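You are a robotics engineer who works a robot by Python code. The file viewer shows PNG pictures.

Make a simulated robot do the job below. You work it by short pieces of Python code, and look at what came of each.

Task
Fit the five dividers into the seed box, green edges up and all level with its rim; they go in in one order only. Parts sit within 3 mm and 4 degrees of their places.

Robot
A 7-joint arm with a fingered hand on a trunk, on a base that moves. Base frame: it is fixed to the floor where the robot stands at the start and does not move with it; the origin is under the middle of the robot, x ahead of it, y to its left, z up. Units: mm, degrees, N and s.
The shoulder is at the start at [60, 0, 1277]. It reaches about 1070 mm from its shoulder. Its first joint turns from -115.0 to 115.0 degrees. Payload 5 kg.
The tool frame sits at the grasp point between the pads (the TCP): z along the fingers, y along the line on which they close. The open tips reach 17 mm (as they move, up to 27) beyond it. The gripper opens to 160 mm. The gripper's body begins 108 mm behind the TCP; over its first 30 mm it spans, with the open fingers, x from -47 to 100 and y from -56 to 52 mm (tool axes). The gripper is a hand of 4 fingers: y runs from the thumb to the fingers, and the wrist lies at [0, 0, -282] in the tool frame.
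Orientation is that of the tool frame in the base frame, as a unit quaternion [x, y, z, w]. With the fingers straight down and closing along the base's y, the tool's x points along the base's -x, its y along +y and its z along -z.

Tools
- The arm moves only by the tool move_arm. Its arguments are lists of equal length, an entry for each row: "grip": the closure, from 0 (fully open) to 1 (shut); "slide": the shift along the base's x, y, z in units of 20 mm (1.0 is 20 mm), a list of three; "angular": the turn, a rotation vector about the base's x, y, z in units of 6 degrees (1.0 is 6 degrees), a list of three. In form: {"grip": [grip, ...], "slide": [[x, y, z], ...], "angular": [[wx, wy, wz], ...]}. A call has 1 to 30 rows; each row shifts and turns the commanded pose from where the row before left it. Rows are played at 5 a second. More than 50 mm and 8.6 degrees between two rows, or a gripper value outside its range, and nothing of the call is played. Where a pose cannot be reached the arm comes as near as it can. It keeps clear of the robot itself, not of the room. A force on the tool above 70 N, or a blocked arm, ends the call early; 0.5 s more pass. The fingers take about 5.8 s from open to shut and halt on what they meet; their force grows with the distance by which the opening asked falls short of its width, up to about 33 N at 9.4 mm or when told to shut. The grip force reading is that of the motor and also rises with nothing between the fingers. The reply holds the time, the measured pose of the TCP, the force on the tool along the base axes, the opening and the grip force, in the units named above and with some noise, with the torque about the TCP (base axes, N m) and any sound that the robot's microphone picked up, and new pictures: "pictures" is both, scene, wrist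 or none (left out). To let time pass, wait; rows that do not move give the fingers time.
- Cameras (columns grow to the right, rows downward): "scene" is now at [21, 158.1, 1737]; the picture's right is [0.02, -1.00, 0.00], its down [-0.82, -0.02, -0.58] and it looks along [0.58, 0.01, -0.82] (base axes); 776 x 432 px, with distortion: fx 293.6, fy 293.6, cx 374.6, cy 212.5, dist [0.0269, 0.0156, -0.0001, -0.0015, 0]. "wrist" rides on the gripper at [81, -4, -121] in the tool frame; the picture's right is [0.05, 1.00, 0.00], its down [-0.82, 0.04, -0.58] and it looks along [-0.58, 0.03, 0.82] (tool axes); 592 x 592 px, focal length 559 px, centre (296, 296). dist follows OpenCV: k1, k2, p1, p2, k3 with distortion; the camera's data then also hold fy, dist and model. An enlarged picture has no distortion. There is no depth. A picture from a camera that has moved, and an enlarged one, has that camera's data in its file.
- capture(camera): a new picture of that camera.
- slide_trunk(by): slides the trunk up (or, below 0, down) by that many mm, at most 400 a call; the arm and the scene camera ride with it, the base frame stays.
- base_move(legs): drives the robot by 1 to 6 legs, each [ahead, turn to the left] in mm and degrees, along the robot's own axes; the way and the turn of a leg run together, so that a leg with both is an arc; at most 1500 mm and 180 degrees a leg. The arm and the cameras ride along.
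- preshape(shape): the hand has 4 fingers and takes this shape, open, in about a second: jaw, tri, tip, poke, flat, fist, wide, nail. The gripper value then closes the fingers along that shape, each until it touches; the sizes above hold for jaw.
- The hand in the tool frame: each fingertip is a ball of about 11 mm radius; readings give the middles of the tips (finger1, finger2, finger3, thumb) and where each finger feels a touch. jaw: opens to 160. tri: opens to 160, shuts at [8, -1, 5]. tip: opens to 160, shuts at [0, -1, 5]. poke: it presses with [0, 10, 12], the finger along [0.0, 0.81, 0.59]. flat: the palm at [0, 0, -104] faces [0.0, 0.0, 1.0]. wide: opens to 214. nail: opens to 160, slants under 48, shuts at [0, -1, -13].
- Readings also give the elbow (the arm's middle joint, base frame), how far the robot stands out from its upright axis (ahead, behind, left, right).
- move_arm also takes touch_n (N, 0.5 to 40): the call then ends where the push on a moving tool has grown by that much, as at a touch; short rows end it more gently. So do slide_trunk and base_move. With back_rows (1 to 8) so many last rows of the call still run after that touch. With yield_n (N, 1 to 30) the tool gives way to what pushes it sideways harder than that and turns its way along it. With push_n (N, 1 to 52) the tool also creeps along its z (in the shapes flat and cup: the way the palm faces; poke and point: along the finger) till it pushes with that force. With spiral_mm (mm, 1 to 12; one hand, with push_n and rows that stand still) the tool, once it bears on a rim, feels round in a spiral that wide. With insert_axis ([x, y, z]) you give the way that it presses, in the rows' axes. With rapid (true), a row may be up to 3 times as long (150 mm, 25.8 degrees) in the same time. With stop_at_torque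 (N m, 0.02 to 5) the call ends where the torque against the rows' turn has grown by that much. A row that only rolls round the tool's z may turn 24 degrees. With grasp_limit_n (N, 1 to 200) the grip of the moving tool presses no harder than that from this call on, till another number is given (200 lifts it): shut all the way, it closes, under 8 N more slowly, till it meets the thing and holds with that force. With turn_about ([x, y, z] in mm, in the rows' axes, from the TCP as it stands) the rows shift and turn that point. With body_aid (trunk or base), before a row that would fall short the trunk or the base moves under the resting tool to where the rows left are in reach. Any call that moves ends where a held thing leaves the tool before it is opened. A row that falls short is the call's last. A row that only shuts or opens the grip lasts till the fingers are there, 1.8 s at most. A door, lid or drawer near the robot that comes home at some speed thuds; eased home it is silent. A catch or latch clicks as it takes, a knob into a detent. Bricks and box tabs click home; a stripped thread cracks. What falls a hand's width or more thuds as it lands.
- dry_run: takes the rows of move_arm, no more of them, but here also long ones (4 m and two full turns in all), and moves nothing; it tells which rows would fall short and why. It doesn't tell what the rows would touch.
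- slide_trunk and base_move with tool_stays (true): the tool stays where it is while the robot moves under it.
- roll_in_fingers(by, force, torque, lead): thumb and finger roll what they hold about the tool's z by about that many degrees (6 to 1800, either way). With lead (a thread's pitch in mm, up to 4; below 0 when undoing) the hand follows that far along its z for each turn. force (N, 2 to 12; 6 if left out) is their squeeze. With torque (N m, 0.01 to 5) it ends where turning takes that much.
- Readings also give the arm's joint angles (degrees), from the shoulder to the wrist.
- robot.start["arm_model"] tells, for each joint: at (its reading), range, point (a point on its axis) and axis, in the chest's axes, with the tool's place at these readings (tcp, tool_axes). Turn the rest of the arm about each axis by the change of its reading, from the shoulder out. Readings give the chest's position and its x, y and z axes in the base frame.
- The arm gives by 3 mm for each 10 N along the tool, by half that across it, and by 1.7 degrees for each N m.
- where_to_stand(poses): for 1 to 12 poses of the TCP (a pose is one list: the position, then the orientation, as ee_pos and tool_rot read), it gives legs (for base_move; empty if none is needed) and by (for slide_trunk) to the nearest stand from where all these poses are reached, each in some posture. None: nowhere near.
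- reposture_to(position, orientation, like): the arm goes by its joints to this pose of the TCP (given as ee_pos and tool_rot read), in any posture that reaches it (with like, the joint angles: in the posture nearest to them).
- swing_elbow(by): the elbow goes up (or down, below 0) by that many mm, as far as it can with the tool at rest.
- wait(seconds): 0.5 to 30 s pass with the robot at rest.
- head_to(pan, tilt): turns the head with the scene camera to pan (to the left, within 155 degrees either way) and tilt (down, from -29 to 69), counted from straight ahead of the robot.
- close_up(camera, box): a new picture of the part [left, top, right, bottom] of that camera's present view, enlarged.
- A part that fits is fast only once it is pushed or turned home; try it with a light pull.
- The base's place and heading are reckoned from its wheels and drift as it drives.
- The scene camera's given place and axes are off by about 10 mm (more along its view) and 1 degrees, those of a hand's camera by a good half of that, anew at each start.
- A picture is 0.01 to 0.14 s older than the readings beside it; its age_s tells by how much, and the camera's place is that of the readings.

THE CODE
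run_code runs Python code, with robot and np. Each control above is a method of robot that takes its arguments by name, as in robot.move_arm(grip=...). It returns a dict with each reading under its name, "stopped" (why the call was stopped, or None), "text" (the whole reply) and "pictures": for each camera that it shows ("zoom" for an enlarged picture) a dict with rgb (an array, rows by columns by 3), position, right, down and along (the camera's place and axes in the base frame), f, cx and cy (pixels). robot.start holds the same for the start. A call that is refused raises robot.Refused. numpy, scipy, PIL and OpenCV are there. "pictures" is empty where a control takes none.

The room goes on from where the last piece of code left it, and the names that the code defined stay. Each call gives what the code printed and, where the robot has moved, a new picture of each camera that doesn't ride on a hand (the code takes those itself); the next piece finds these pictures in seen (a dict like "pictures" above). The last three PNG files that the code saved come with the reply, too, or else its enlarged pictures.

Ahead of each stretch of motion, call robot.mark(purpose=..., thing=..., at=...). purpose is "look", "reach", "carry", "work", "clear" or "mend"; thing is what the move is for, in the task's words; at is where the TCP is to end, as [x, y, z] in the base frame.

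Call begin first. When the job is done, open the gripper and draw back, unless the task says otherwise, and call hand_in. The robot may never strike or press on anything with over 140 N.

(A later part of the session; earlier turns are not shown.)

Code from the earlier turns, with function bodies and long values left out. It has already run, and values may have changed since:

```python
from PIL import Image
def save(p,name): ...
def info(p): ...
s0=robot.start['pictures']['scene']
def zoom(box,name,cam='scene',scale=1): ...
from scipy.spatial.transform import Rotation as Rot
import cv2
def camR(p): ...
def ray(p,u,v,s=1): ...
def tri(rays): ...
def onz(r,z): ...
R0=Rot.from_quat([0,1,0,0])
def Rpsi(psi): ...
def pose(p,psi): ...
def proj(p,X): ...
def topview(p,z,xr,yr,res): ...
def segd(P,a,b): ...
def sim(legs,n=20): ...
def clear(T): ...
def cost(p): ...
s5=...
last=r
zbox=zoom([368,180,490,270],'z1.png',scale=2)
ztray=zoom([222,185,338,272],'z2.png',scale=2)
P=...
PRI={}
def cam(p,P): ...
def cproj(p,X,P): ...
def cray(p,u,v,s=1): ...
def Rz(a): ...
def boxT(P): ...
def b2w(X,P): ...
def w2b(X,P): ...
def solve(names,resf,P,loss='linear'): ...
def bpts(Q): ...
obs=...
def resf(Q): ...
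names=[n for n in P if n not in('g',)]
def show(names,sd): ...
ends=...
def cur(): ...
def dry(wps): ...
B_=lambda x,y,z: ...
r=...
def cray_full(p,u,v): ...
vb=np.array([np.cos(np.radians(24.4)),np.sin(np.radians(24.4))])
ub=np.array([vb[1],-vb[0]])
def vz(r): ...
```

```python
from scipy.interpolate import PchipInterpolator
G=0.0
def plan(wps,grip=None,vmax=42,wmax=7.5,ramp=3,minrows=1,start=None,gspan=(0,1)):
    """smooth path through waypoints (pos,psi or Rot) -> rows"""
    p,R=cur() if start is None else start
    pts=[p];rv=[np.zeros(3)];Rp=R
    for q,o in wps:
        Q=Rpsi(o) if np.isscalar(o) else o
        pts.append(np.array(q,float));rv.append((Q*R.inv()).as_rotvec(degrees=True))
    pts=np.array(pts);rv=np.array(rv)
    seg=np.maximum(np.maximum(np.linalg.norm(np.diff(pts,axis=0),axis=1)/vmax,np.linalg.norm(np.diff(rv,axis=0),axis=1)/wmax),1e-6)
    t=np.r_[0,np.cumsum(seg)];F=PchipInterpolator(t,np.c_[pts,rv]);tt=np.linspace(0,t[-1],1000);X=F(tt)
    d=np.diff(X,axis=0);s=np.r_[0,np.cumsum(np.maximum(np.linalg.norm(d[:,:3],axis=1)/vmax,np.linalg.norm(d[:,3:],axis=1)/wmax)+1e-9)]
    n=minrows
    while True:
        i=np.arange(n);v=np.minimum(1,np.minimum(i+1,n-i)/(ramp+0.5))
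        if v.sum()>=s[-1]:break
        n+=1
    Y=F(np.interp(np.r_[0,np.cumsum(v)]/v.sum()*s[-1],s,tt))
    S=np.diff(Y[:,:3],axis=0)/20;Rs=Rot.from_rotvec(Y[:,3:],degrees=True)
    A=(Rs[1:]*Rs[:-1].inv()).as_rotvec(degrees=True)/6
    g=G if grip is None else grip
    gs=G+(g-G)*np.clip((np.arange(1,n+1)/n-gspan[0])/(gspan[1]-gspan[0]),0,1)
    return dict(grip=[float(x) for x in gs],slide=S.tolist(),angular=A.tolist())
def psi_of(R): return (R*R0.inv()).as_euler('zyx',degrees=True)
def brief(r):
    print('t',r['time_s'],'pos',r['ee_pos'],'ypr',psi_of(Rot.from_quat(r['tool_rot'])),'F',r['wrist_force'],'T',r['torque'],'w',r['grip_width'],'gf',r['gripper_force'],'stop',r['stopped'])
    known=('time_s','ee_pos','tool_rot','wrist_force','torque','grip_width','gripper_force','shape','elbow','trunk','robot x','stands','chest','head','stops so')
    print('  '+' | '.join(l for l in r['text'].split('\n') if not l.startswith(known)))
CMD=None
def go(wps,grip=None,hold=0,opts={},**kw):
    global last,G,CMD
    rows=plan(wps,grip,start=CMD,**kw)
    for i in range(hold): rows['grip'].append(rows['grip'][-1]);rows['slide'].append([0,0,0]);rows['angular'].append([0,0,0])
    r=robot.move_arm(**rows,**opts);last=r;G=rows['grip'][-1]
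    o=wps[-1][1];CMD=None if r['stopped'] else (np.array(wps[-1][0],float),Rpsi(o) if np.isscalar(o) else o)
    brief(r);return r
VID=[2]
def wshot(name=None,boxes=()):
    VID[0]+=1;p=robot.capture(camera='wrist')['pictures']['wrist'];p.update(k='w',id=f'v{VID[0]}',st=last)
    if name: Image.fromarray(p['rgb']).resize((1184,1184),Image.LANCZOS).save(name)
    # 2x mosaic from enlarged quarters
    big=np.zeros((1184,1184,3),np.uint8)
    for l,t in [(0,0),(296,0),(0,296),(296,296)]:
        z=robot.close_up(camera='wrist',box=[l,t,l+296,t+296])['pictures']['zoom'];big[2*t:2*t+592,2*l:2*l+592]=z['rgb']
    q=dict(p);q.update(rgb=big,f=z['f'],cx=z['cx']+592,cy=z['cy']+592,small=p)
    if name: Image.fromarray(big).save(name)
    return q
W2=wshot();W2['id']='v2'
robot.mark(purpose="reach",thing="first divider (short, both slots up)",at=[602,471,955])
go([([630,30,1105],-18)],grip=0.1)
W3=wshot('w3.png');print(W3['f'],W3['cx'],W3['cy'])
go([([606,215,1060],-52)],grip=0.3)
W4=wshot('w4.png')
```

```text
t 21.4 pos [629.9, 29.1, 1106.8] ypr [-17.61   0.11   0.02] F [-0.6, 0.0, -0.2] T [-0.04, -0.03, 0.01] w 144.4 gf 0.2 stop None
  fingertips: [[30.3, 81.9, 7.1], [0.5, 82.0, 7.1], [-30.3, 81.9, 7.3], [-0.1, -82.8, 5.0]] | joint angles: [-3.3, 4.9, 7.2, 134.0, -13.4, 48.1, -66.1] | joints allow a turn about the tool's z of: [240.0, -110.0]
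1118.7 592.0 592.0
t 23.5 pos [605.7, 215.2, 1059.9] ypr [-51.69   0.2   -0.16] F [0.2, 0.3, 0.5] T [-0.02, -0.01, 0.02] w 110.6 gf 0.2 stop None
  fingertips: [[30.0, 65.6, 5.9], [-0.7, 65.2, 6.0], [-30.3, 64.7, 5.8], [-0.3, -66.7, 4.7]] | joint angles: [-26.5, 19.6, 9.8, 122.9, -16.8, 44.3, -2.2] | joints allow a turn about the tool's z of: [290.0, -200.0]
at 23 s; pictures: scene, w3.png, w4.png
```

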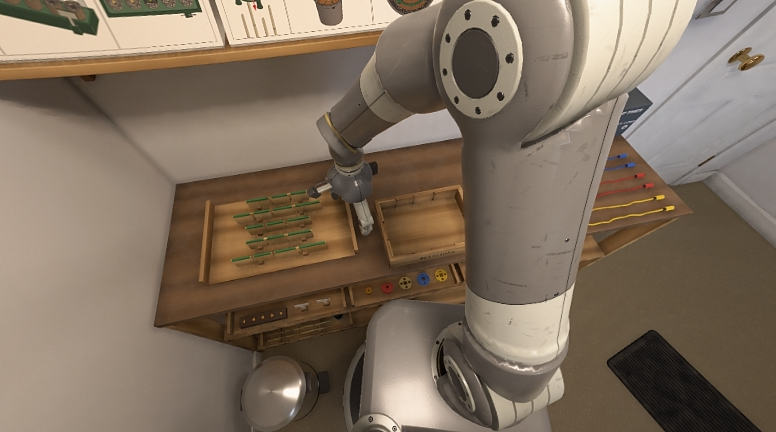

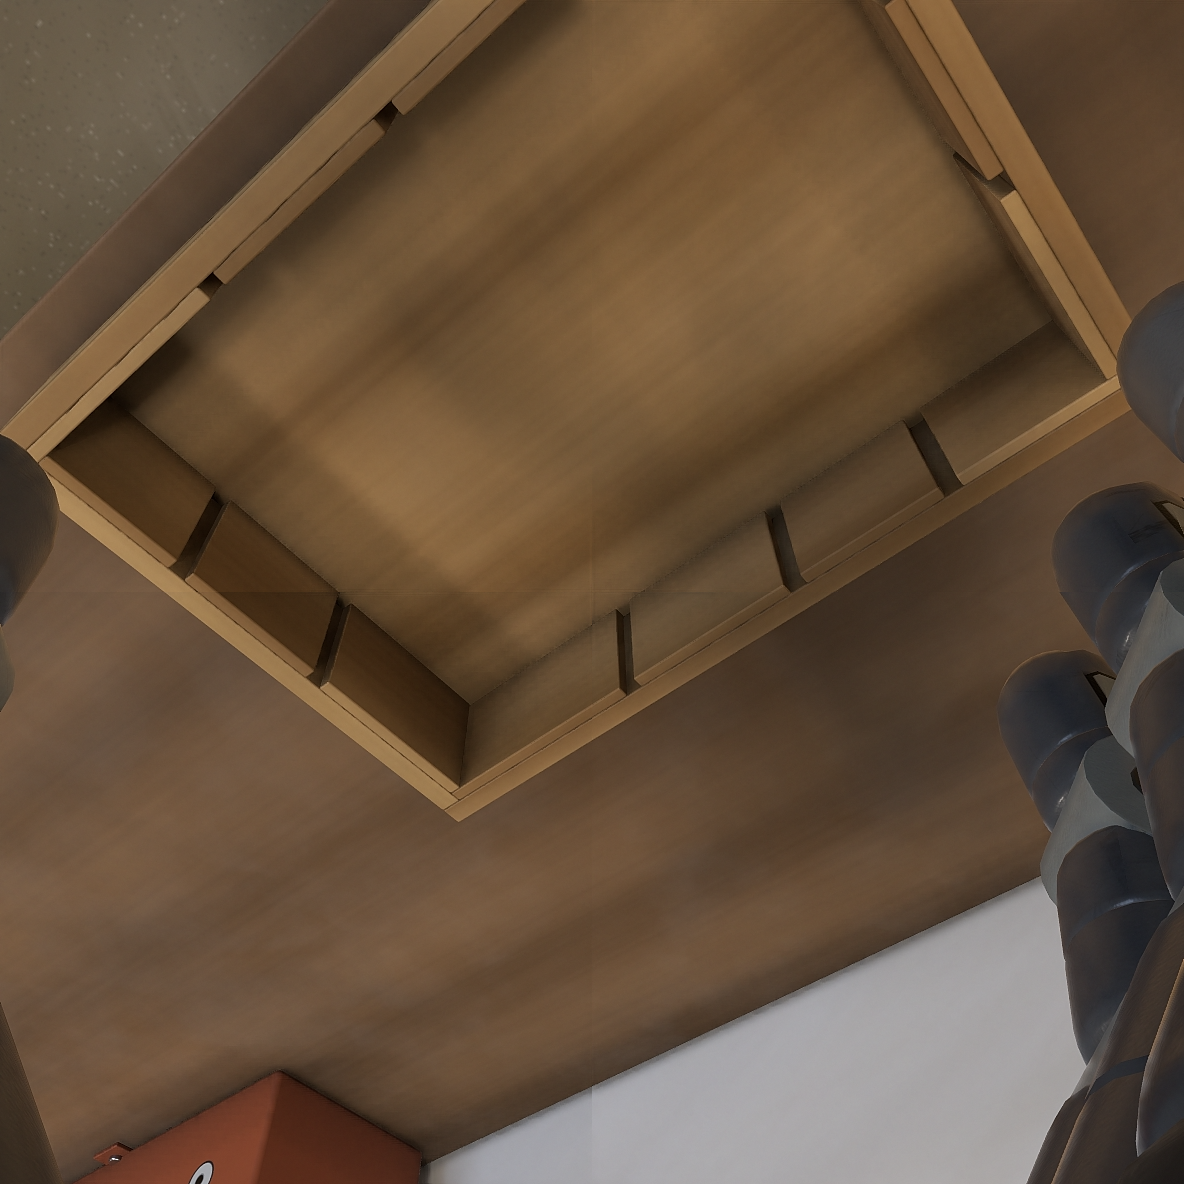

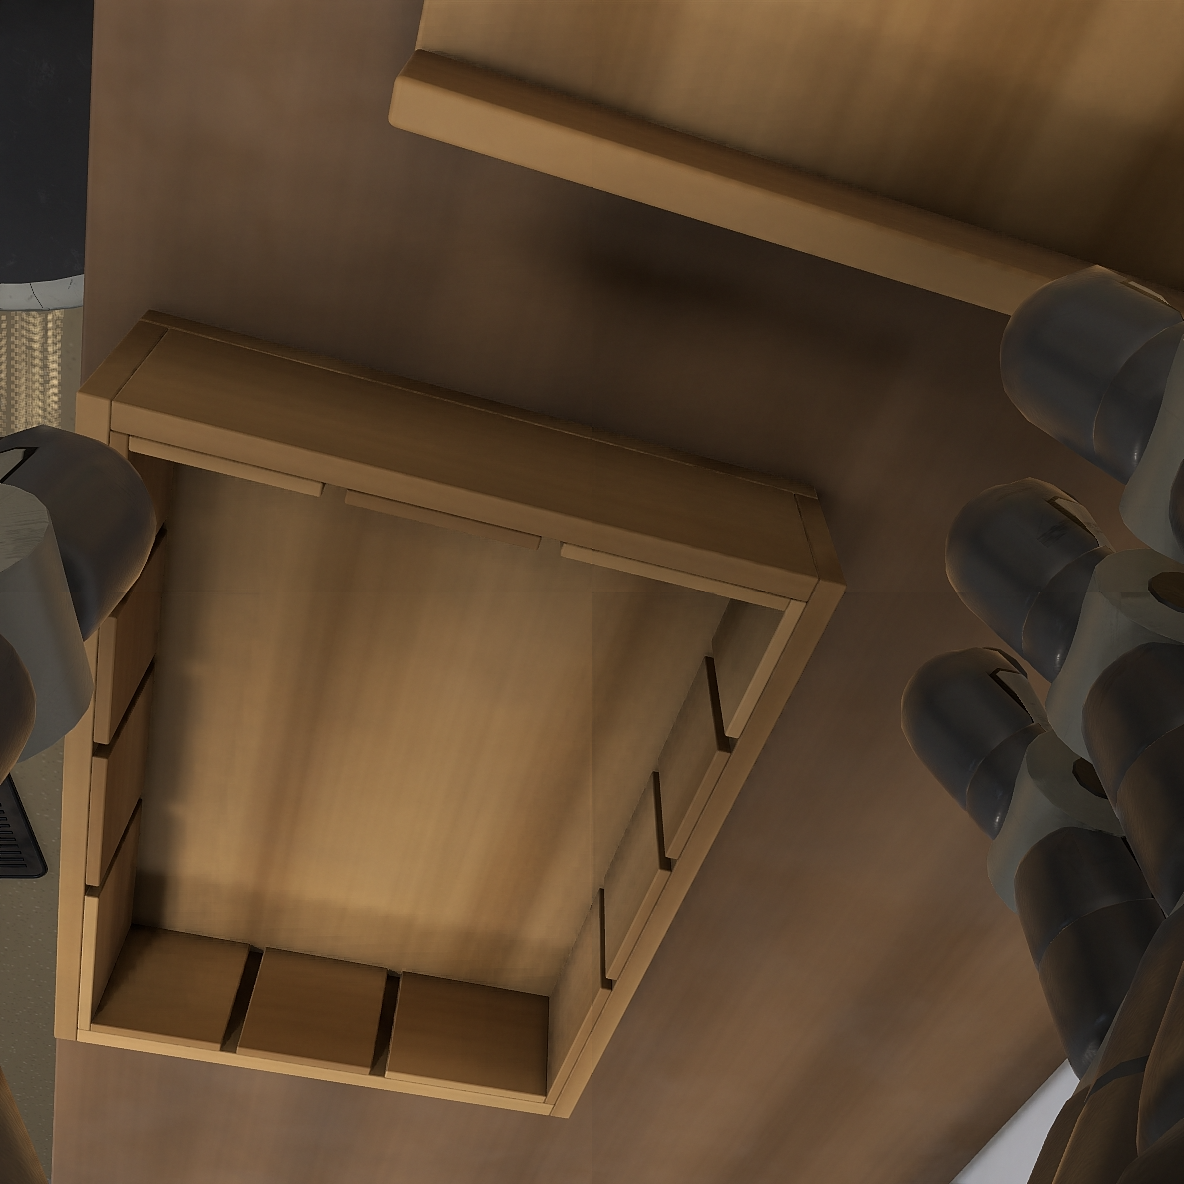

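```python
obs=[(obs[0][0],obs[0][1],2),(W2,obs[1][1],1),
 (W3,dict(FR=(458,822),iFR=(460,786),iNR=(50,455),iFL=(1105,375),f1=(952,494),f2=(797,589),f3=(630,692),n2=(386,115),n3=(208,284),R1=(182,574),R2=(316,682),L2=(1003,185)),1),
 (W4,dict(FR=(568,1118),NR=(55,1038),NL=(77,392),FL=(846,586),iFR=(546,1096),iNR=(94,1022),iFL=(784,611),f1=(729,744),f2=(667,864),f3=(608,984),n2=(102,749),n3=(93,890),R1=(227,1050),R2=(377,1073),L1=(334,492),L2=(551,547)),1)]
def resp(Q):
    D=bpts(Q);return np.concatenate([(cproj(p,b2w([D[n] for n in o],Q),Q)-((np.array(list(o.values()))+.5)/s-.5)).ravel()*s for p,o,s in obs])/1.5
def addview(n,st=0.25,sr=0.04):
    for i in range(6): P.setdefault(f'{n}_{i}',0.0);PRI[f'{n}_{i}']=(0,st if i<3 else sr)
    return [f'{n}_{i}' for i in range(6)]
base_names=list(names)
vn=sum([addview(n) for n in ('v2',W3['id'],W4['id'])],[])
PRI['bz']=(915,30)
sd=solve(base_names+vn,resp,P);show(base_names,sd);print(np.std(resp(P)))
from scipy.ndimage import map_coordinates,gaussian_filter
def box_parts(Q):
    L,W,tw,tl,g,H=[Q[k] for k in('L','W','tw','tl','g','H')];a,b=L/2,W/2
    bx=[(-a-tw,a+tw,b,b+tw),(-a-tw,a+tw,-b-tw,-b),(a,a+tw,-b,b),(-a-tw,-a,-b,b)]
    xs=[-a,Q['c1']-g/2,Q['c1']+g/2,Q['c2']-g/2,Q['c2']+g/2,Q['c3']-g/2,Q['c3']+g/2,a]
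    ys=[-b+tl,Q['r1']-g/2,Q['r1']+g/2,Q['r2']-g/2,Q['r2']+g/2,b-tl]
    E=[]
    for s in(-1,1):
        E+=[((-a-tw,s*(b+tw),0),(a+tw,s*(b+tw),0),30),((s*(a+tw),-b-tw,0),(s*(a+tw),b+tw,0),24)]
        for i in range(0,8,2):
            bx.append((xs[i],xs[i+1],*sorted((s*b,s*(b-tl)))));E.append(((max(xs[i],-a+tl),s*(b-tl),0),(min(xs[i+1],a-tl),s*(b-tl),0),7))
        for i in range(0,6,2):
            bx.append((*sorted((s*a,s*(a-tl))),ys[i],ys[i+1]));E.append(((s*(a-tl),ys[i],0),(s*(a-tl),ys[i+1],0),7))
        for x in xs[1:-1]: E+=[((x,s*(b-1),0),(x,s*(b-tl+1),0),3),((x,s*(b-tl),-3),(x,s*(b-tl),-H+3),5)]
        for y in ys[1:-1]: E+=[((s*(a-1),y,0),(s*(a-tl+1),y,0),3),((s*(a-tl),y,-3),(s*(a-tl),y,-H+3),5)]
    return [(np.array([q[0],q[2],-H]),np.array([q[1],q[3],0])) for q in bx],E
def samples(E):
    n=np.array([e[2] for e in E]);a=np.repeat(np.array([e[0] for e in E],float),n,0);b=np.repeat(np.array([e[1] for e in E],float),n,0)
    t=np.concatenate([(np.arange(k)+.5)/k for k in n])[:,None];d=b-a
    return a+d*t,d/np.linalg.norm(d,axis=1)[:,None]
def visible(X,o,boxes,m=0.15):
    d=o-X;d=np.where(abs(d)<1e-9,1e-9,d);vis=np.ones(len(X),bool)
    for lo,hi in boxes:
        t1=(lo+m-X)/d;t2=(hi-m-X)/d;tn=np.minimum(t1,t2).max(1);tf=np.maximum(t1,t2).min(1)
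        vis&=~((tn<tf)&(tf>0))
    return vis
def prep(p):
    if 'log' not in p:
        f=p['rgb'].astype(np.float32);p['log']=cv2.GaussianBlur(f,(0,0),0.7)
        b=cv2.GaussianBlur(f,(0,0),1.5);sat=(b.max(2)-b[...,2])/(b.max(2)+1)
        m=((sat<0.27)&(b.max(2)>12)).astype(np.uint8);m=cv2.morphologyEx(m,cv2.MORPH_OPEN,np.ones((5,5),np.uint8))
        p['hand']=cv2.dilate(m,np.ones((13,13),np.uint8))>0
def findedges(p,Xw,Dw,vis,rng,thr=2.0):
    prep(p);uv=cproj(p,Xw,P);t=cproj(p,Xw+Dw*.5,P)-uv;t/=np.linalg.norm(t,axis=1)[:,None]+1e-9;nn=np.c_[-t[:,1],t[:,0]]
    h,w=p['rgb'].shape[:2];m=rng+3
    ok=vis&(uv[:,0]>m)&(uv[:,0]<w-m)&(uv[:,1]>m)&(uv[:,1]<h-m)
    if 'small' in p: ok&=~((abs(uv[:,0]-591.5)<(rng+2)*abs(nn[:,0]))|(abs(uv[:,1]-591.5)<(rng+2)*abs(nn[:,1])))|p.get('even',False)
    out=[];s=np.arange(-rng,rng+.01,.25)
    for i in np.where(ok)[0]:
        if p['hand'][int(uv[i,1]),int(uv[i,0])]:continue
        q=uv[i]+s[:,None,None]*nn[i]+np.array([-1.5,0,1.5])[None,:,None]*t[i]
        pr=np.stack([map_coordinates(p['log'][...,c],[q[...,1],q[...,0]],order=1).mean(1) for c in range(3)],1)
        g=np.linalg.norm(gaussian_filter(pr,(2,0),order=(1,0),mode='nearest'),axis=1)*4
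        j=np.argmax(g*np.exp(-.5*(s/rng)**2))
        if g[j]<thr or j<2 or j>len(s)-3:continue
        j=j-1+np.argmax(g[j-1:j+2]);out.append((i,*(uv[i]+s[j]*nn[i]),*nn[i]))
    return np.array(out).reshape(-1,5)
def box_edges(p,rng,extra=None):
    boxes,E=box_parts(P);X,D=samples(E);R,t=boxT(P);o=cam(p,P)[0]
    vis=visible(X,w2b(o,P),boxes+p.get('occ',[]))
    if extra is not None: vis&=extra(b2w(X,P),o)
    p['be']=findedges(p,b2w(X,P),D@R.T,vis,rng)
def res_box(Q,views):
    X=b2w(samples(box_parts(Q)[1])[0],Q)
    return np.concatenate([((cproj(p,X[p['be'][:,0].astype(int)],Q)-p['be'][:,1:3])*p['be'][:,3:]).sum(1) for p in views])
views=[zbox,W2,W3,W4]
for rng in(5,3):
    for p in views: box_edges(p,rng)
    sd=solve(base_names+['g']+vn,lambda Q:res_box(Q,views)/1.0,P,loss=1.0)
show(base_names+['g']+vn,sd)
for p in views: print(len(p['be']),np.median(abs(res_box(P,[p]))))
def overlay(p,name,Es,s=1,crop=None):
    im=cv2.resize(p['rgb'],None,fx=s,fy=s,interpolation=cv2.INTER_CUBIC)
    for segs,col in Es:
        for a,b in segs:
            uv=((cproj(p,np.array([a,b]),P)+.5)*s-.5)
            if abs(uv).max()>2e4: continue
            uv=(uv*16).astype(int);cv2.line(im,tuple(map(int,uv[0])),tuple(map(int,uv[1])),col,1,cv2.LINE_AA,4)
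    if crop: im=im[crop[1]*s:crop[3]*s,crop[0]*s:crop[2]*s]
    Image.fromarray(im).save(name)
def boxsegs(): return ([(b2w(a,P),b2w(b,P)) for a,b,n in box_parts(P)[1]],(0,255,255))
overlay(W4,'o.png',[boxsegs()])
for k,(a,b) in ends.items():
    A=onz(cray(ztray,*a,2),P['bz']);B=onz(cray(ztray,*b,2),P['bz']);d=B-A
    print(k,(A+B)/2,np.linalg.norm(d),np.degrees(np.arctan2(d[1],d[0])))
```

```text
wr0=0.20±0.10, wr1=0.45±0.19, wr2=-0.43±0.24, wt0=1.12±2.62, wt1=-0.56±3.86, wt2=-1.23±4.52, wf=-0.00±0.00, sr0=-1.59±0.18, sr1=-0.72±0.21, sr2=-0.14±0.25, st0=15.07±4.55, st1=2.73±4.66, st2=-1.20±6.46, sf=0.00±0.00, bx=699.49±1.84, by=5.66±1.73, bz=913.49±5.72, ba=-64.64±0.28, L=279.92±1.68, W=199.60±1.34, tw=9.35±0.36, tl=4.35±0.36, H=47.75±0.69, c1=-80.14±0.48, c2=-19.92±0.24, c3=52.58±0.37, r1=-39.96±0.32, r2=22.20±0.25
1.1250865123533111
wr0=0.04±0.03, wr1=0.85±0.14, wr2=-0.41±0.19, wt0=-2.46±1.94, wt1=-1.89±3.41, wt2=-2.88±4.42, wf=-0.00±0.00, sr0=-1.54±0.09, sr1=-0.37±0.14, sr2=-0.32±0.20, st0=9.46±3.37, st1=5.04±3.50, st2=-1.01±5.52, sf=-0.00±0.00, bx=698.92±1.18, by=4.74±1.34, bz=912.90±5.44, ba=-64.50±0.24, L=280.88±1.20, W=200.29±0.99, tw=9.44±0.35, tl=4.40±0.35, H=-297.40±202.50, c1=-80.50±0.28, c2=-20.11±0.09, c3=52.36±0.19, r1=-40.31±0.15, r2=22.12±0.09, g=6.75±0.05, v2_0=-0.18±0.24, v2_1=-0.18±0.24, v2_2=-0.25±0.23, v2_3=-0.06±0.03, v2_4=0.04±0.03, v2_5=0.02±0.03, v4_0=0.34±0.22, v4_1=0.24±0.22, v4_2=-0.02±0.19, v4_3=0.05±0.03, v4_4=-0.03±0.03, v4_5=-0.03±0.03, v5_0=-0.19±0.24, v5_1=-0.05±0.24, v5_2=0.28±0.21, v5_3=-0.03±0.03, v5_4=-0.02±0.03, v5_5=0.00±0.03
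326 0.17794265614075966
109 0.22522668041790125
274 0.17852670700718304
325 0.20910820236278005
1 [675.65 508.49 912.9 ] 198.6040913256319 -64.55045548948682
2 [630.27 486.98 912.9 ] 278.67495184539854 -64.5093596072874
3 [584.56 465.32 912.9 ] 198.58281477202323 -64.60342177986357
4 [539.55 443.65 912.9 ] 198.5384850806654 -64.63908669226926
5 [494.   422.27 912.9 ] 279.2793770634133 -64.62897897924556
at 23 s; pictures: o.png
```

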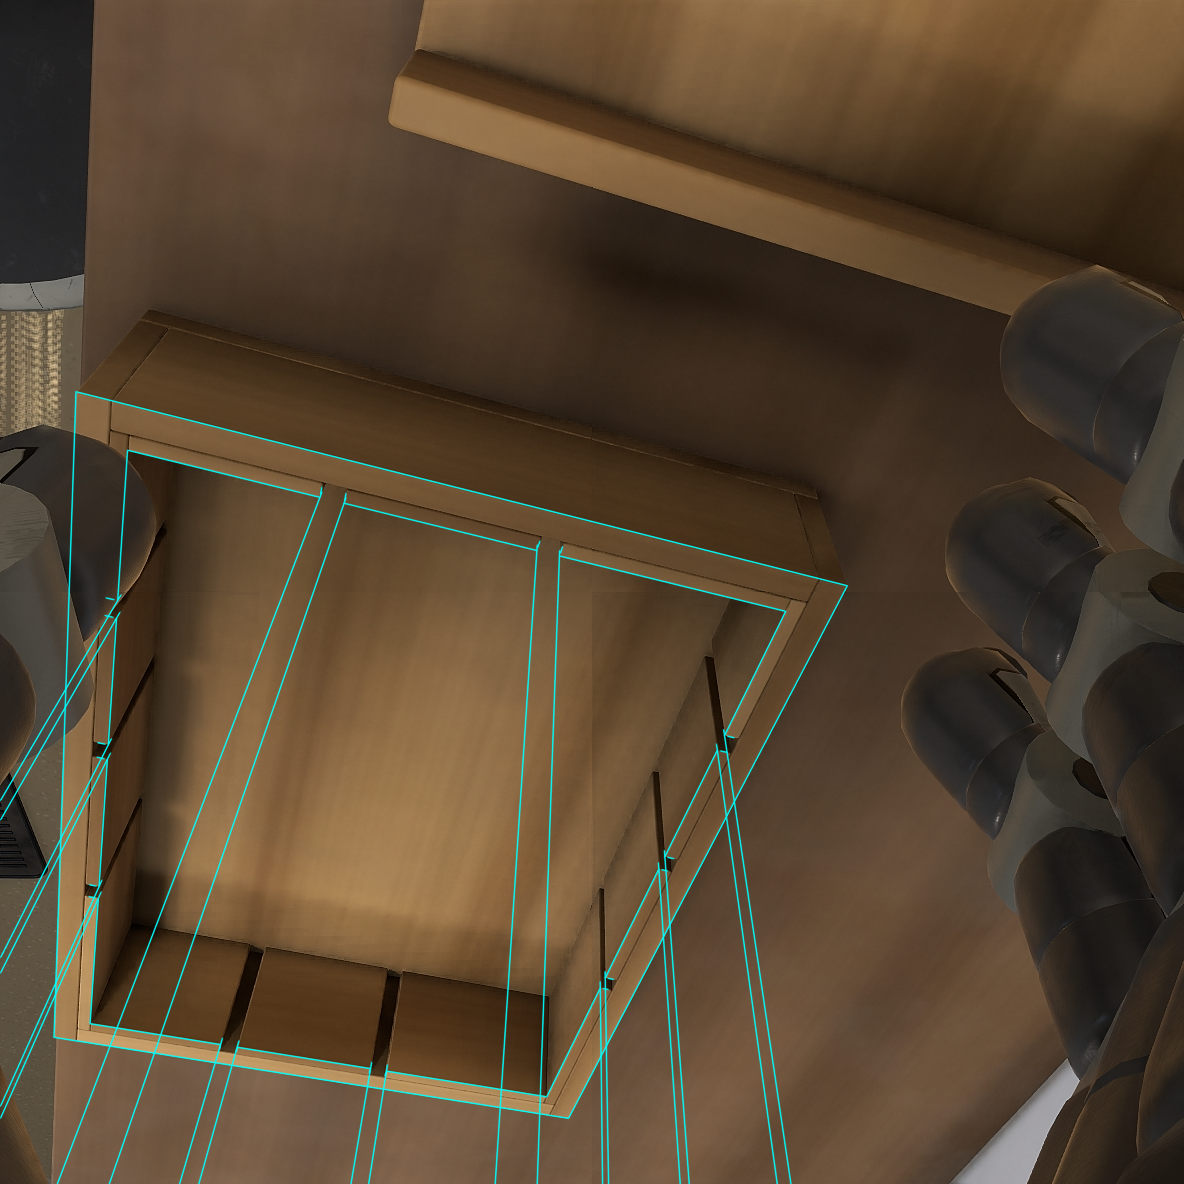

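```python
P['H']=48;base_names=[n for n in base_names if n!='H']+['g']
for rng in(4,3):
    for p in views: box_edges(p,rng)
    sd=solve(base_names+vn,lambda Q:res_box(Q,views)/1.0,P,loss=1.0)
show(base_names,sd)
DV={}
for k,(a,b) in ends.items():
    A=onz(cray(ztray,*a,2),P['bz']);B=onz(cray(ztray,*b,2),P['bz']);d=B-A;DV[k]=((A+B)/2,np.degrees(np.arctan2(d[1],d[0])))
    print(k,DV[k],np.linalg.norm(d))
ub=Rz(-64.6)[:,0];vb=Rz(-64.6)[:,1];ez=np.array([0,0,1.])
tgt=DV[3][0]+6*ub;tgt[2]=958
robot.mark(purpose="reach",thing="first divider (short, both slots up)",at=tgt.tolist())
go([(tgt+[6,-60,40],-62),(tgt,-64.6)],grip=0.84,vmax=24)
W5=wshot('w5.png')
zh=zoom([225,160,345,270],'z1.png',scale=2);zh['k']='s'
```

```text
wr0=0.04±0.04, wr1=0.84±0.15, wr2=-0.40±0.21, wt0=-2.17±2.08, wt1=-1.79±3.52, wt2=-2.76±4.45, wf=-0.00±0.00, sr0=-1.55±0.09, sr1=-0.34±0.15, sr2=-0.31±0.22, st0=8.90±3.66, st1=4.76±3.68, st2=-0.57±5.77, sf=-0.00±0.00, bx=698.98±1.34, by=4.93±1.42, bz=913.10±5.50, ba=-64.52±0.25, L=280.75±1.29, W=200.20±1.07, tw=9.41±0.35, tl=4.41±0.35, c1=-80.47±0.31, c2=-20.10±0.10, c3=52.34±0.22, r1=-40.27±0.17, r2=22.10±0.10, g=6.73±0.06
1 (array([675.85, 508.25, 913.1 ]), np.float64(-64.56205603420511)) 198.41197687080904
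2 (array([630.51, 486.78, 913.1 ]), np.float64(-64.52210128269178)) 278.40926230353267
3 (array([584.83, 465.17, 913.1 ]), np.float64(-64.61730888516846)) 198.39613467332805
4 (array([539.86, 443.55, 913.1 ]), np.float64(-64.6541079100494)) 198.35457365396516
5 (array([494.34, 422.2 , 913.1 ]), np.float64(-64.64514338292851)) 279.0244885474732
t 26.8 pos [585.9, 459.1, 958.9] ypr [-64.58  -0.17  -0.38] F [0.3, -0.7, 0.3] T [0.0, -0.03, 0.01] w 27.7 gf 11.8 stop None
  fingertips: [[29.4, 20.9, 5.1], [0.0, 23.2, 5.0], [-30.2, 23.3, 4.8], [-0.1, -22.8, 2.2]] | joint angles: [-49.3, 49.6, 5.9, 87.0, -20.2, 51.2, 26.9] | joints allow a turn about the tool's z of: [220.0, -220.0]
z1.png {'position': [222.4, 73.9, 1732.6], 'right': [0.2206, -0.9754, 0.0002], 'down': [-0.8269, -0.1872, -0.5302], 'along': [0.5172, 0.1168, -0.8479], 'f': 1166.3, 'cx': 740.6, 'cy': 208.0, 'age_s': 0.092} (436, 776, 3)
at 27 s; pictures: scene, w5.png, z1.png
```

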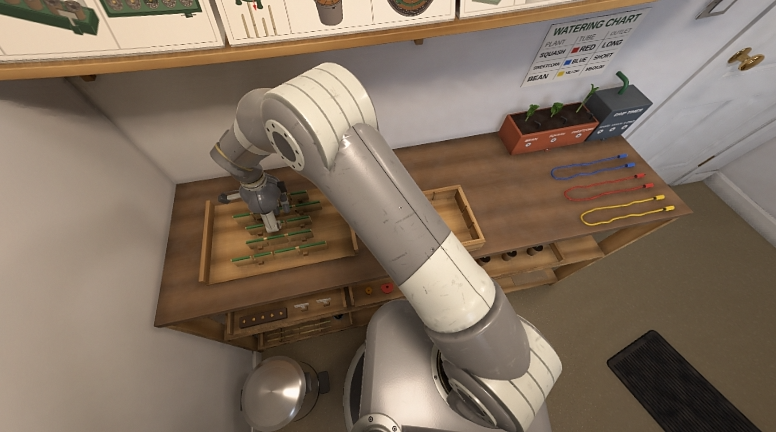

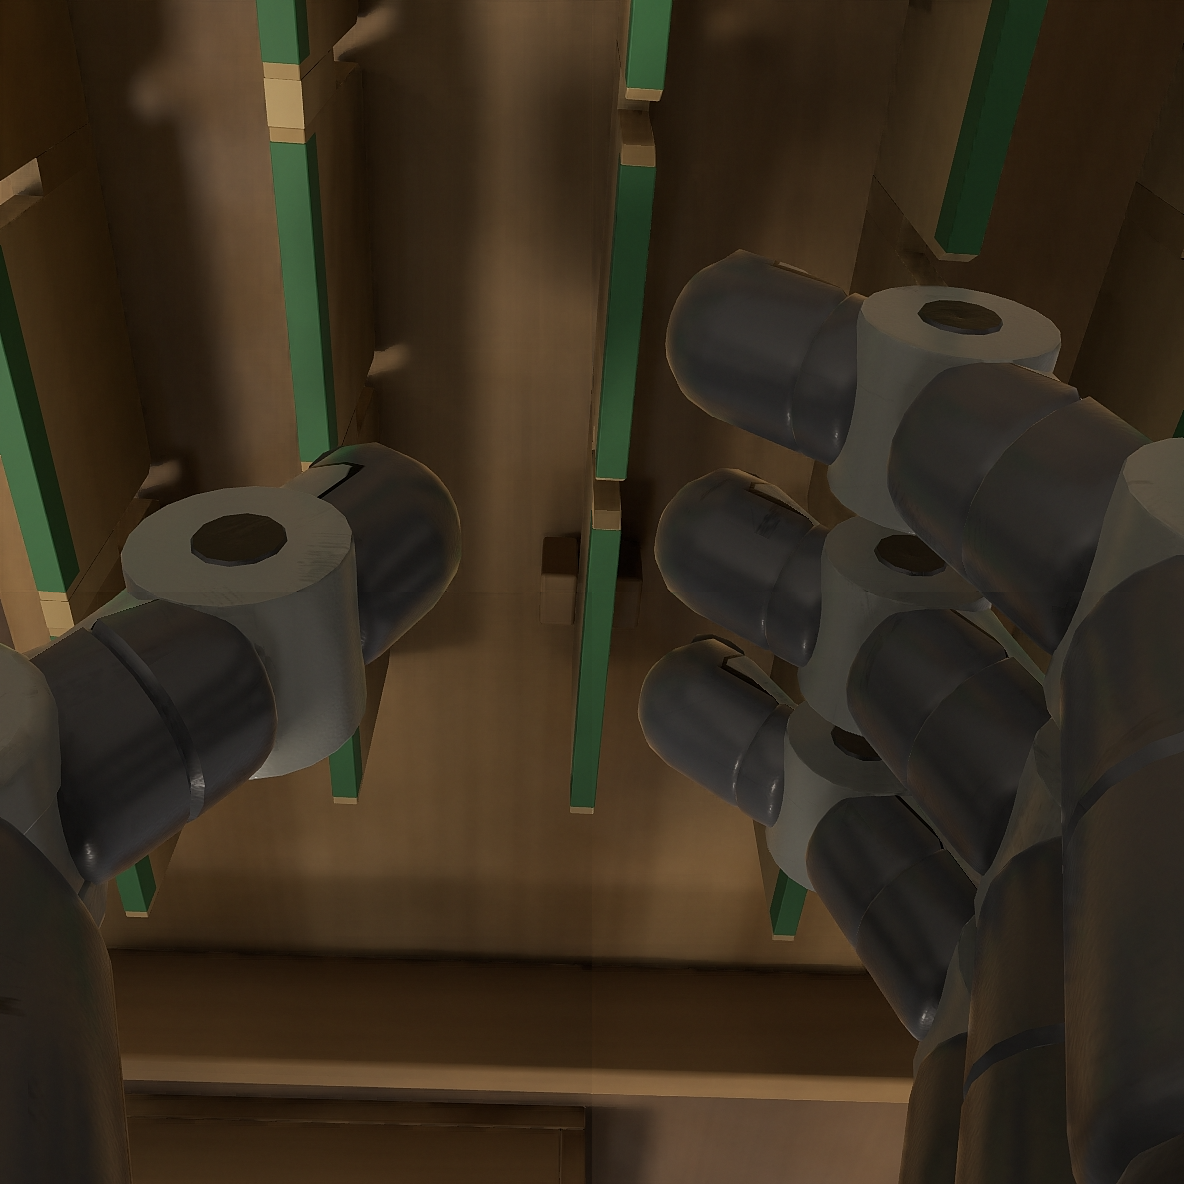

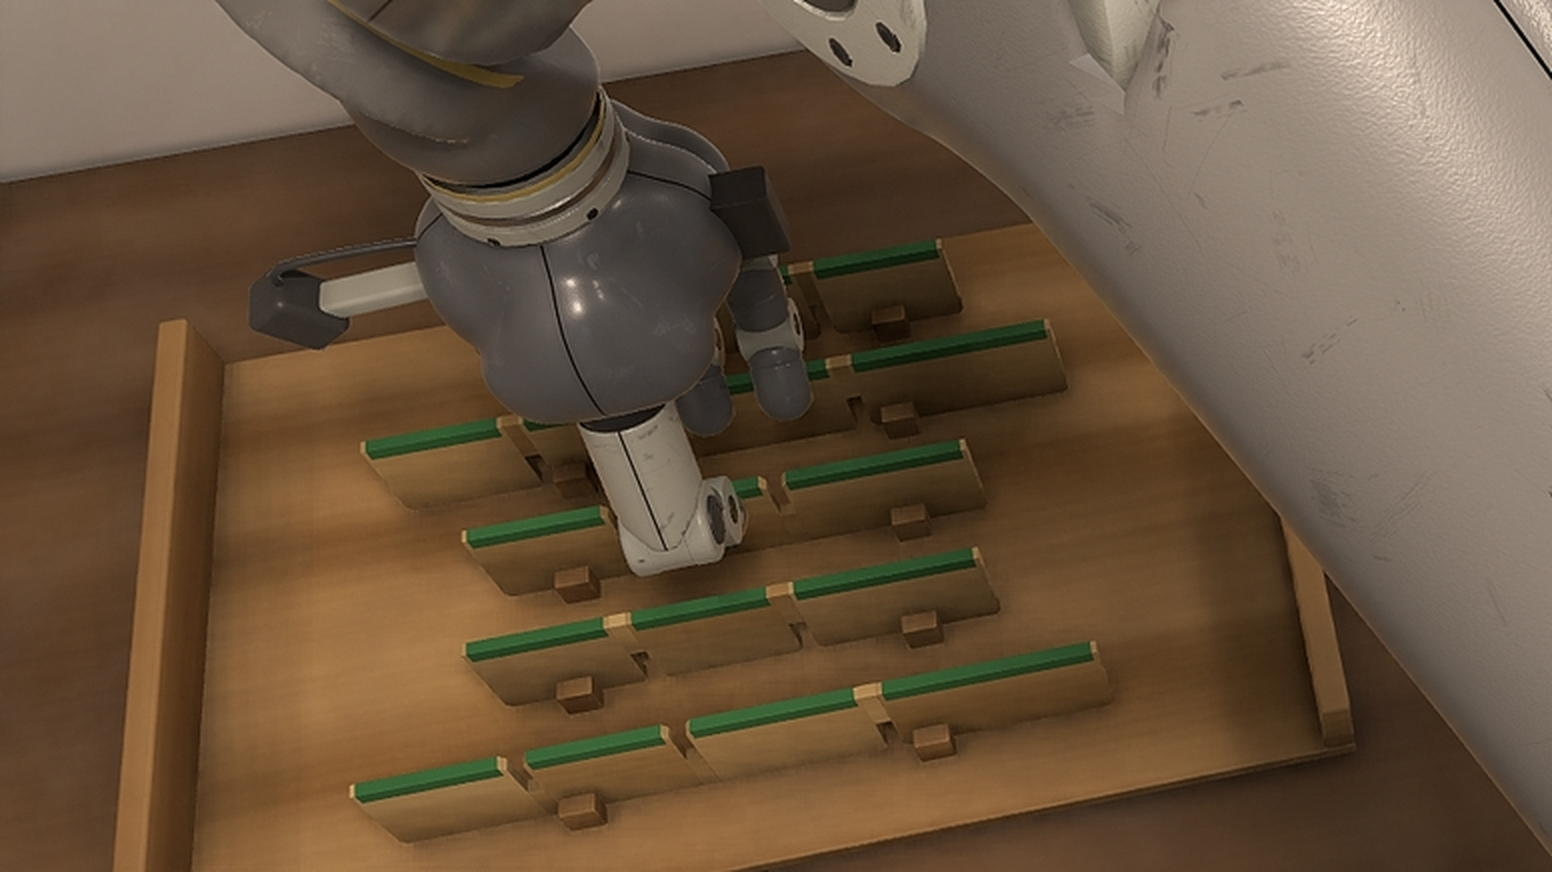

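```python
P.update(tg=5.4,hg=5.5,es=5.5,ee=2.5,dz=913.1)
for k in DV:
    P.update({f'd{k}x':DV[k][0][0],f'd{k}y':DV[k][0][1],f'd{k}a':DV[k][1]+(180 if k==1 else 0),f'd{k}r':0.0});PRI[f'd{k}r']=(0,1.5)
LONG={2,5}
def ddims(k,Q): return (Q['L']/2,[Q['c1'],Q['c2'],Q['c3']]) if k in LONG else (Q['W']/2,[Q['r1'],Q['r2']])
def trayT(k,Q): return Rz(Q[f'd{k}a'])@Rot.from_euler('x',Q[f'd{k}r'],degrees=True).as_matrix(),np.array([Q[f'd{k}x'],Q[f'd{k}y'],Q['dz']])
def green_E(k,Q,side):
    a,cs=ddims(k,Q);xs=[-a+Q['ee']]+[c+s*Q['es'] for c in cs for s in(-1,1)]+[a-Q['ee']];t=Q['tg']/2;E=[]
    for i in range(0,len(xs),2):
        for s in(-1,1):
            z=-Q['hg'] if side==s else 0
            E.append(((xs[i]+2,s*t,z),(xs[i+1]-2,s*t,z),10))
    for x in xs: E.append(((x,-t+1,0),(x,t-1,0),4))
    return E
def greenimg(p):
    if 'gr' not in p:
        f=cv2.GaussianBlur(p['rgb'].astype(np.float32),(0,0),0.6);p['gr']=(f[...,1]-f[...,0])/(f[...,1]+f[...,0]+6);p['fl']=f
    return p['gr']
def green_edges(p,k,T,rng):
    R,t=T;o=cam(p,P)[0];oy=((o-t)@R)[1];side=int(np.sign(oy)) if abs(oy)>P['tg']/2 else 0
    X,D=samples(green_E(k,P,side));Xw=X@R.T+t;uv=cproj(p,Xw,P);tt=cproj(p,Xw+D@R.T*.5,P)-uv;tt/=np.linalg.norm(tt,axis=1)[:,None]+1e-9;nn=np.c_[-tt[:,1],tt[:,0]]
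    ns=len(ddims(k,P)[1])+1
    # inward direction
    Xi=X.copy();Xi[:ns*20,1]=0;Xi[:ns*20,2]=-P['hg']/2 if side else 0;Xi[ns*20:,0]+=np.repeat(np.tile([3,-3],ns),4)
    nn*=-np.sign(((cproj(p,Xi@R.T+t,P)-uv)*nn).sum(1))[:,None]
    g=greenimg(p);prep(p);h,w=g.shape;s=np.arange(-rng-3,rng+3.01,.25);out=[]
    for i in range(len(X)):
        q=uv[i]+s[:,None]*nn[i]
        if q.min()<1 or q[:,0].max()>w-2 or q[:,1].max()>h-2: continue
        pr=map_coordinates(g,[q[:,1],q[:,0]],order=1)
        js=[j for j in np.where((pr[:-1]>0.06)&(pr[1:]<=0.06))[0] if 10<=j<len(s)-11]
        if not js: continue
        j=min(js,key=lambda j:abs(s[j]))
        C=np.stack([map_coordinates(p['fl'][...,c],[q[j-10:j+11,1],q[j-10:j+11,0]],order=1) for c in range(3)],1)
        ci,co=C[0],C[-1]
        if pr[j-10]<0.12 or pr[j+10]>-0.03 or (co[0]-co[2])/(co[0]+1)<0.3: continue
        al=(C-co)@(ci-co)/((ci-co)@(ci-co));sj=s[j-10]+np.clip(al,0,1)[1:].sum()*.25+.125
        out.append((i,*(uv[i]+sj*nn[i]),*nn[i]))
    return side,np.array(out).reshape(-1,5)
def res_green(Q,p,k,T,ob):
    side,e=ob;R,t=T
    if len(e)==0: return np.zeros(0)
    X=samples(green_E(k,Q,side))[0][e[:,0].astype(int)]@R.T+t
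    return ((cproj(p,X,Q)-e[:,1:3])*e[:,3:]).sum(1)
def dsegs(k,T,col=(255,0,255)):
    R,t=T;E=[e[:2] for e in green_E(k,P,0)];a=ddims(k,P)[0]-1
    for s in(-2.5,2.5): E+=[((-a,s,0),(-a,s,-48)),((a,s,0),(a,s,-48)),((-a,s,-48),(a,s,-48))]
    return ([(R@np.array(a,float)+t,R@np.array(b,float)+t) for a,b in E],col)
# manual start: right ends of the green strips in W5 and in the scene
man={5:(137,911),4:(345,797),3:(583,807),2:(784,935)}
def resm(Q):
    r=[]
    for k,uv in man.items():
        R,t=trayT(k,Q);r+=list(cproj(W5,R@[ddims(k,Q)[0]-Q['ee'],0,0]+t,Q)[0]-uv)
    R,t=trayT(3,Q);r+=list(cproj(W5,R@[Q['r1']+Q['es'],0,0]+t,Q)[0]-(638,165))
    R,t=trayT(4,Q);r+=list(cproj(W5,R@[Q['r1']+Q['es'],0,0]+t,Q)[0]-(287,141))
    for k,(a,b) in ends.items():
        R,t=trayT(k,Q);s=-1 if k==1 else 1;h=ddims(k,Q)[0]-.8
        r+=list(((cproj(ztray,np.array([[-s*h,0,0],[s*h,0,0]])@R.T+t,Q)+.5)*2-.5-[a,b]).ravel())
    return np.array(r)
dn=[f'd{k}{c}' for k in DV for c in 'xya']+['dz'];vn+=addview(W5['id'])
sd=solve(base_names+vn+dn+['es'],lambda Q:np.r_[res_box(Q,views),resm(Q)/1.5],P)
show(base_names+dn,sd)
gviews=[ztray,W5]
def res_tray(Q): return np.concatenate([res_green(Q,p,k,trayT(k,Q),ob) for p in gviews for k,ob in p['ge'].items()])
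gn=['tg','hg','es','ee']
for rng in(5,3):
    for p in gviews: p['ge']={k:green_edges(p,k,trayT(k,P),rng) for k in DV}
    sd=solve(base_names+vn+dn+gn,lambda Q:np.r_[res_box(Q,views),res_tray(Q)],P,loss=1.0)
show(base_names+dn+gn,sd);print(len(res_tray(P)),np.median(abs(res_tray(P))))
overlay(W5,'o.png',[dsegs(k,trayT(k,P)) for k in DV]+[boxsegs()])
```

```text
wr0=0.05±0.04, wr1=0.51±0.11, wr2=0.06±0.16, wt0=2.82±1.45, wt1=-0.15±3.44, wt2=-3.06±4.43, wf=-0.00±0.00, sr0=-1.55±0.08, sr1=-0.04±0.12, sr2=0.18±0.16, st0=2.85±3.05, st1=0.24±3.32, st2=4.02±5.51, sf=0.00±0.00, bx=700.18±1.21, by=7.89±1.10, bz=916.44±5.39, ba=-65.08±0.19, L=279.32±0.82, W=199.22±0.64, tw=9.18±0.20, tl=4.55±0.19, c1=-79.96±0.25, c2=-20.00±0.09, c3=51.98±0.18, r1=-40.00±0.14, r2=21.96±0.08, g=6.67±0.05, d1x=683.43±1.31, d1y=509.34±1.82, d1a=114.86±0.31, d2x=638.04±1.31, d2y=488.36±1.86, d2a=-65.12±0.25, d3x=592.75±1.32, d3y=467.39±1.91, d3a=-65.15±0.23, d4x=547.26±1.39, d4y=446.35±2.03, d4a=-65.20±0.23, d5x=501.84±1.51, d5y=425.45±2.17, d5a=-65.18±0.22, dz=914.32±5.33
wr0=0.05±0.04, wr1=0.50±0.10, wr2=0.09±0.14, wt0=3.00±1.37, wt1=-0.20±3.36, wt2=-3.25±4.41, wf=-0.00±0.00, sr0=-1.56±0.07, sr1=-0.02±0.10, sr2=0.22±0.14, st0=2.36±2.65, st1=0.01±3.26, st2=4.19±5.36, sf=0.00±0.00, bx=700.08±1.10, by=8.07±1.03, bz=916.56±5.36, ba=-65.12±0.17, L=278.93±1.00, W=198.85±0.88, tw=9.37±0.35, tl=4.37±0.35, c1=-79.98±0.20, c2=-19.98±0.07, c3=51.99±0.15, r1=-40.02±0.11, r2=21.96±0.07, g=6.69±0.05, d1x=683.62±1.13, d1y=509.74±1.44, d1a=114.76±0.19, d2x=638.16±1.17, d2y=488.76±1.50, d2a=-65.26±0.17, d3x=592.76±1.22, d3y=467.81±1.58, d3a=-65.25±0.16, d4x=547.33±1.29, d4y=446.86±1.68, d4a=-65.25±0.17, d5x=501.91±1.37, d5y=425.86±1.79, d5a=-65.24±0.17, dz=914.85±5.31, tg=5.12±0.06, hg=6.77±0.15, es=5.21±0.03, ee=2.51±0.38
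623 0.06964802499942466
at 27 s; pictures: o.png
```

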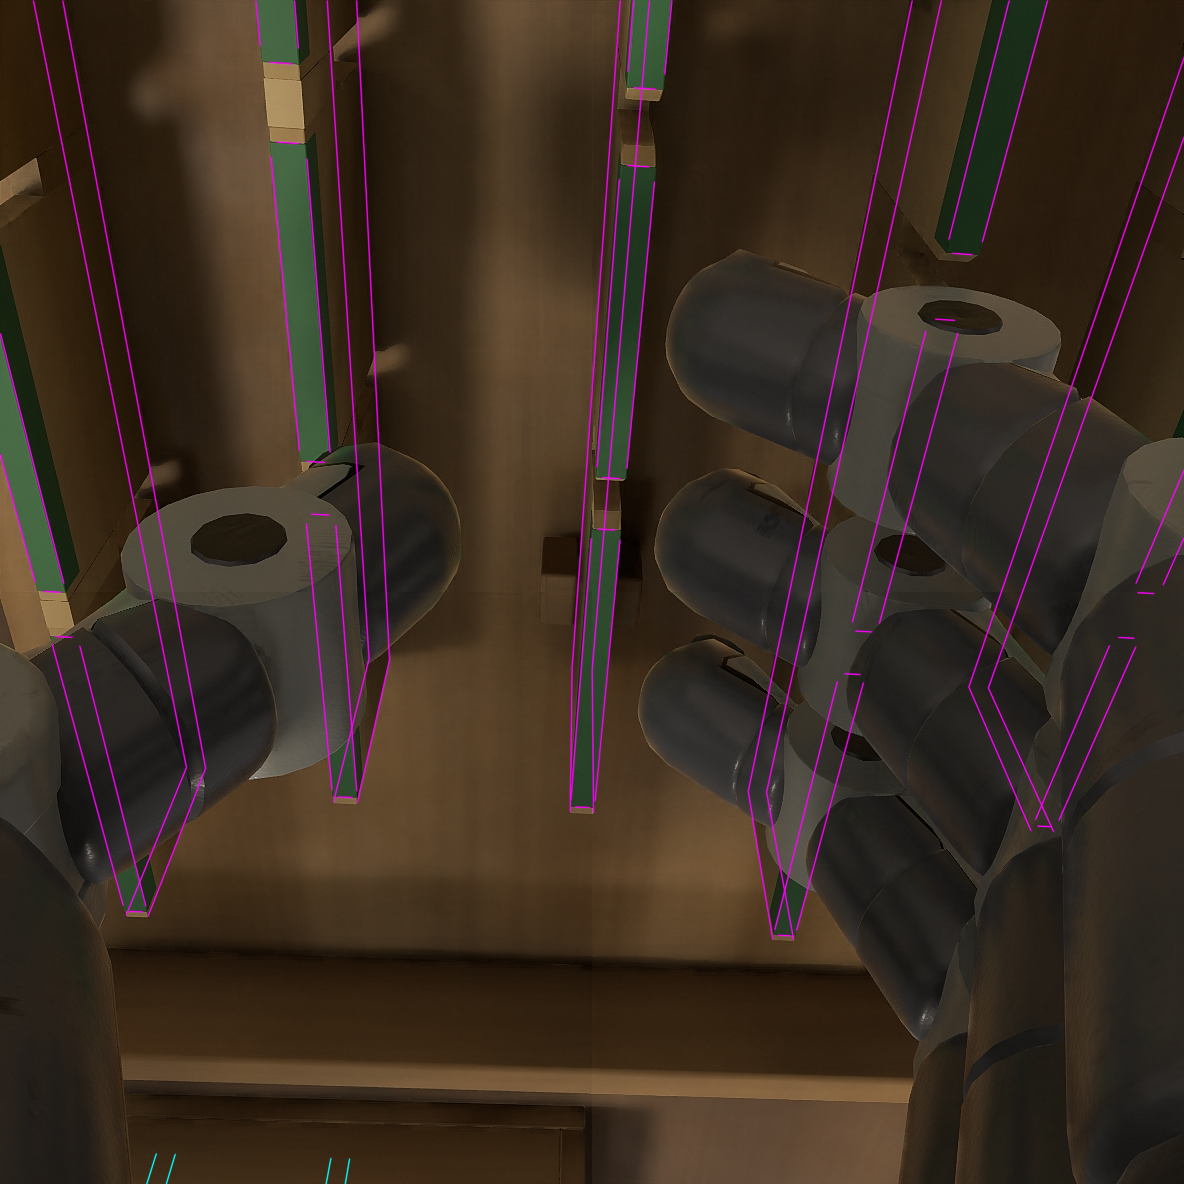

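```python
P.update(c1=-80,c2=-20,c3=52,r1=-40,r2=22,L=280,W=200,tl=4.9,tw=8.85,ee=3.05);PRI['tw']=(9,.5)
base_names=[n for n in base_names if n not in('c1','c2','c3','r1','r2','L','W')]
def tool_of(p): return Rot.from_quat(p['st']['tool_rot']).as_matrix(),np.array(p['st']['ee_pos'])
for p in (W2,W3,W4,W5):
    R,t=tool_of(p);print((np.array(p['position'])-t)@R,Rot.from_matrix(R.T@camR(p)).as_rotvec(degrees=True))
CT=np.mean([(np.array(p['position'])-tool_of(p)[1])@tool_of(p)[0] for p in(W2,W3,W4,W5)],0)
CR=Rot.from_matrix([tool_of(p)[0].T@camR(p) for p in(W2,W3,W4,W5)]).mean().as_matrix()
def tool_cam(p): R=camR(p)@CR.T;return R,np.array(p['position'])-R@CT
sil=[(W5,0,[(682,292),(668,325),(667,350),(675,379),(697,406)]),(W5,1,[(668,502),(656,532),(655,556),(663,580),(681,602)]),(W5,2,[(651,667),(640,693),(639,716),(646,736),(660,754)]),(W5,3,[(446,487),(459,520),(461,545),(454,575),(434,607)]),
 (W4,0,[(1012,310),(1001,338),(1001,365),(1011,394),(1032,421)]),(W4,1,[(957,516),(947,542),(947,567),(955,590),(974,615)]),(W4,2,[(910,677),(902,698),(902,720),(910,743),(924,764)]),(W4,3,[(138,472),(153,497),(157,520),(153,547),(141,571)])]
P['fr']=11.;PRI['fr']=(11,1.5)
def res_sil(Q):
    r=[]
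    for p,i,uvs in sil:
        R,t=tool_cam(p);c=R@p['st']['fingertips'][i]+t;o,Rc,f=cam(p,Q)
        for u,v in uvs:
            d=Rc@[(u+.5-p['cx'])/f,(v+.5-p['cy'])/f,1];r.append(np.linalg.norm(np.cross(c-o,d))/np.linalg.norm(d)-Q['fr'])
    return np.array(r)
print(res_sil(P).reshape(-1,5))
sd=solve(base_names+vn+dn+gn+['fr'],lambda Q:np.r_[res_box(Q,views),res_tray(Q),res_sil(Q)/1.0],P,loss=1.0)
show(base_names+dn+gn+['fr'],sd);print(res_sil(P).reshape(-1,5))
R,t=tool_cam(W5);print('cam in tool',(cam(W5,P)[0]-t)@R,'D3 in tool',(trayT(3,P)[1]-t)@R)
for n,uv,x in [('f1 dip',(960,316),42),('f2 dip',(910,553),12),('th dip',(238,538),13)]:
    o,d=cray(W5,*uv);o=(o-t)@R;d=d@R;print(n,o+d*(x-o[0])/d[0])
```

```text
[  79.53   -6.12 -123.2 ] [-28.28 -26.72  84.05]
[  80.68   -5.1  -121.64] [-28.03 -26.75  84.04]
[  78.9    -3.47 -120.88] [-28.18 -26.71  84.09]
[  79.55   -2.44 -120.78] [-27.96 -26.68  84.11]
[[-1.47 -1.62 -1.68 -1.59 -1.44]
 [-0.54 -0.53 -0.41 -0.43 -0.49]
 [-0.14 -0.41 -0.59 -0.93 -1.29]
 [-0.71 -1.62 -1.83 -1.66 -0.65]
 [ 0.29  0.4   0.3   0.23  0.43]
 [-0.46 -0.45 -0.43 -0.35  0.02]
 [-0.67 -0.75 -0.86 -0.87 -0.44]
 [-0.06  0.33  0.51  0.74  1.04]]
wr0=0.05±0.03, wr1=0.50±0.04, wr2=0.12±0.06, wt0=3.04±0.39, wt1=-0.02±0.41, wt2=-4.40±0.95, wf=-0.00±0.00, sr0=-1.55±0.07, sr1=-0.02±0.06, sr2=0.25±0.05, st0=2.08±1.16, st1=-0.03±1.21, st2=2.86±2.53, sf=0.00±0.00, bx=699.69±0.47, by=8.27±0.36, bz=917.38±0.83, ba=-65.14±0.06, tw=8.85±0.07, tl=4.90±0.06, g=6.69±0.05, d1x=683.48±0.33, d1y=510.07±0.49, d1a=114.73±0.13, d2x=637.99±0.31, d2y=489.10±0.49, d2a=-65.29±0.07, d3x=592.54±0.30, d3y=468.20±0.51, d3a=-65.28±0.07, d4x=547.08±0.31, d4y=447.26±0.55, d4a=-65.27±0.09, d5x=501.66±0.31, d5y=426.24±0.59, d5a=-65.27±0.08, dz=915.74±0.83, tg=5.12±0.05, hg=6.78±0.15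, es=5.22±0.03, ee=3.03±0.10, fr=10.37±0.29
[[-0.87 -1.06 -1.13 -1.03 -0.84]
 [-0.03  0.03  0.19  0.24  0.25]
 [ 0.29  0.12  0.05 -0.2  -0.45]
 [-0.25 -1.15 -1.33 -1.07  0.06]
 [ 0.61  0.67  0.56  0.53  0.85]
 [-0.17 -0.15 -0.07  0.11  0.63]
 [-0.4  -0.43 -0.43 -0.29  0.3 ]
 [ 0.16  0.5   0.68  0.98  1.39]]
cam in tool [  82.44   -1.62 -125.13] D3 in tool [ 5.45  8.33 42.1 ]
f1 dip [ 42.   39.  -16.4]
f2 dip [ 12.    40.97 -14.46]
th dip [ 13.   -36.71 -18.76]
at 27 s; pictures: none, as the robot has not moved
```

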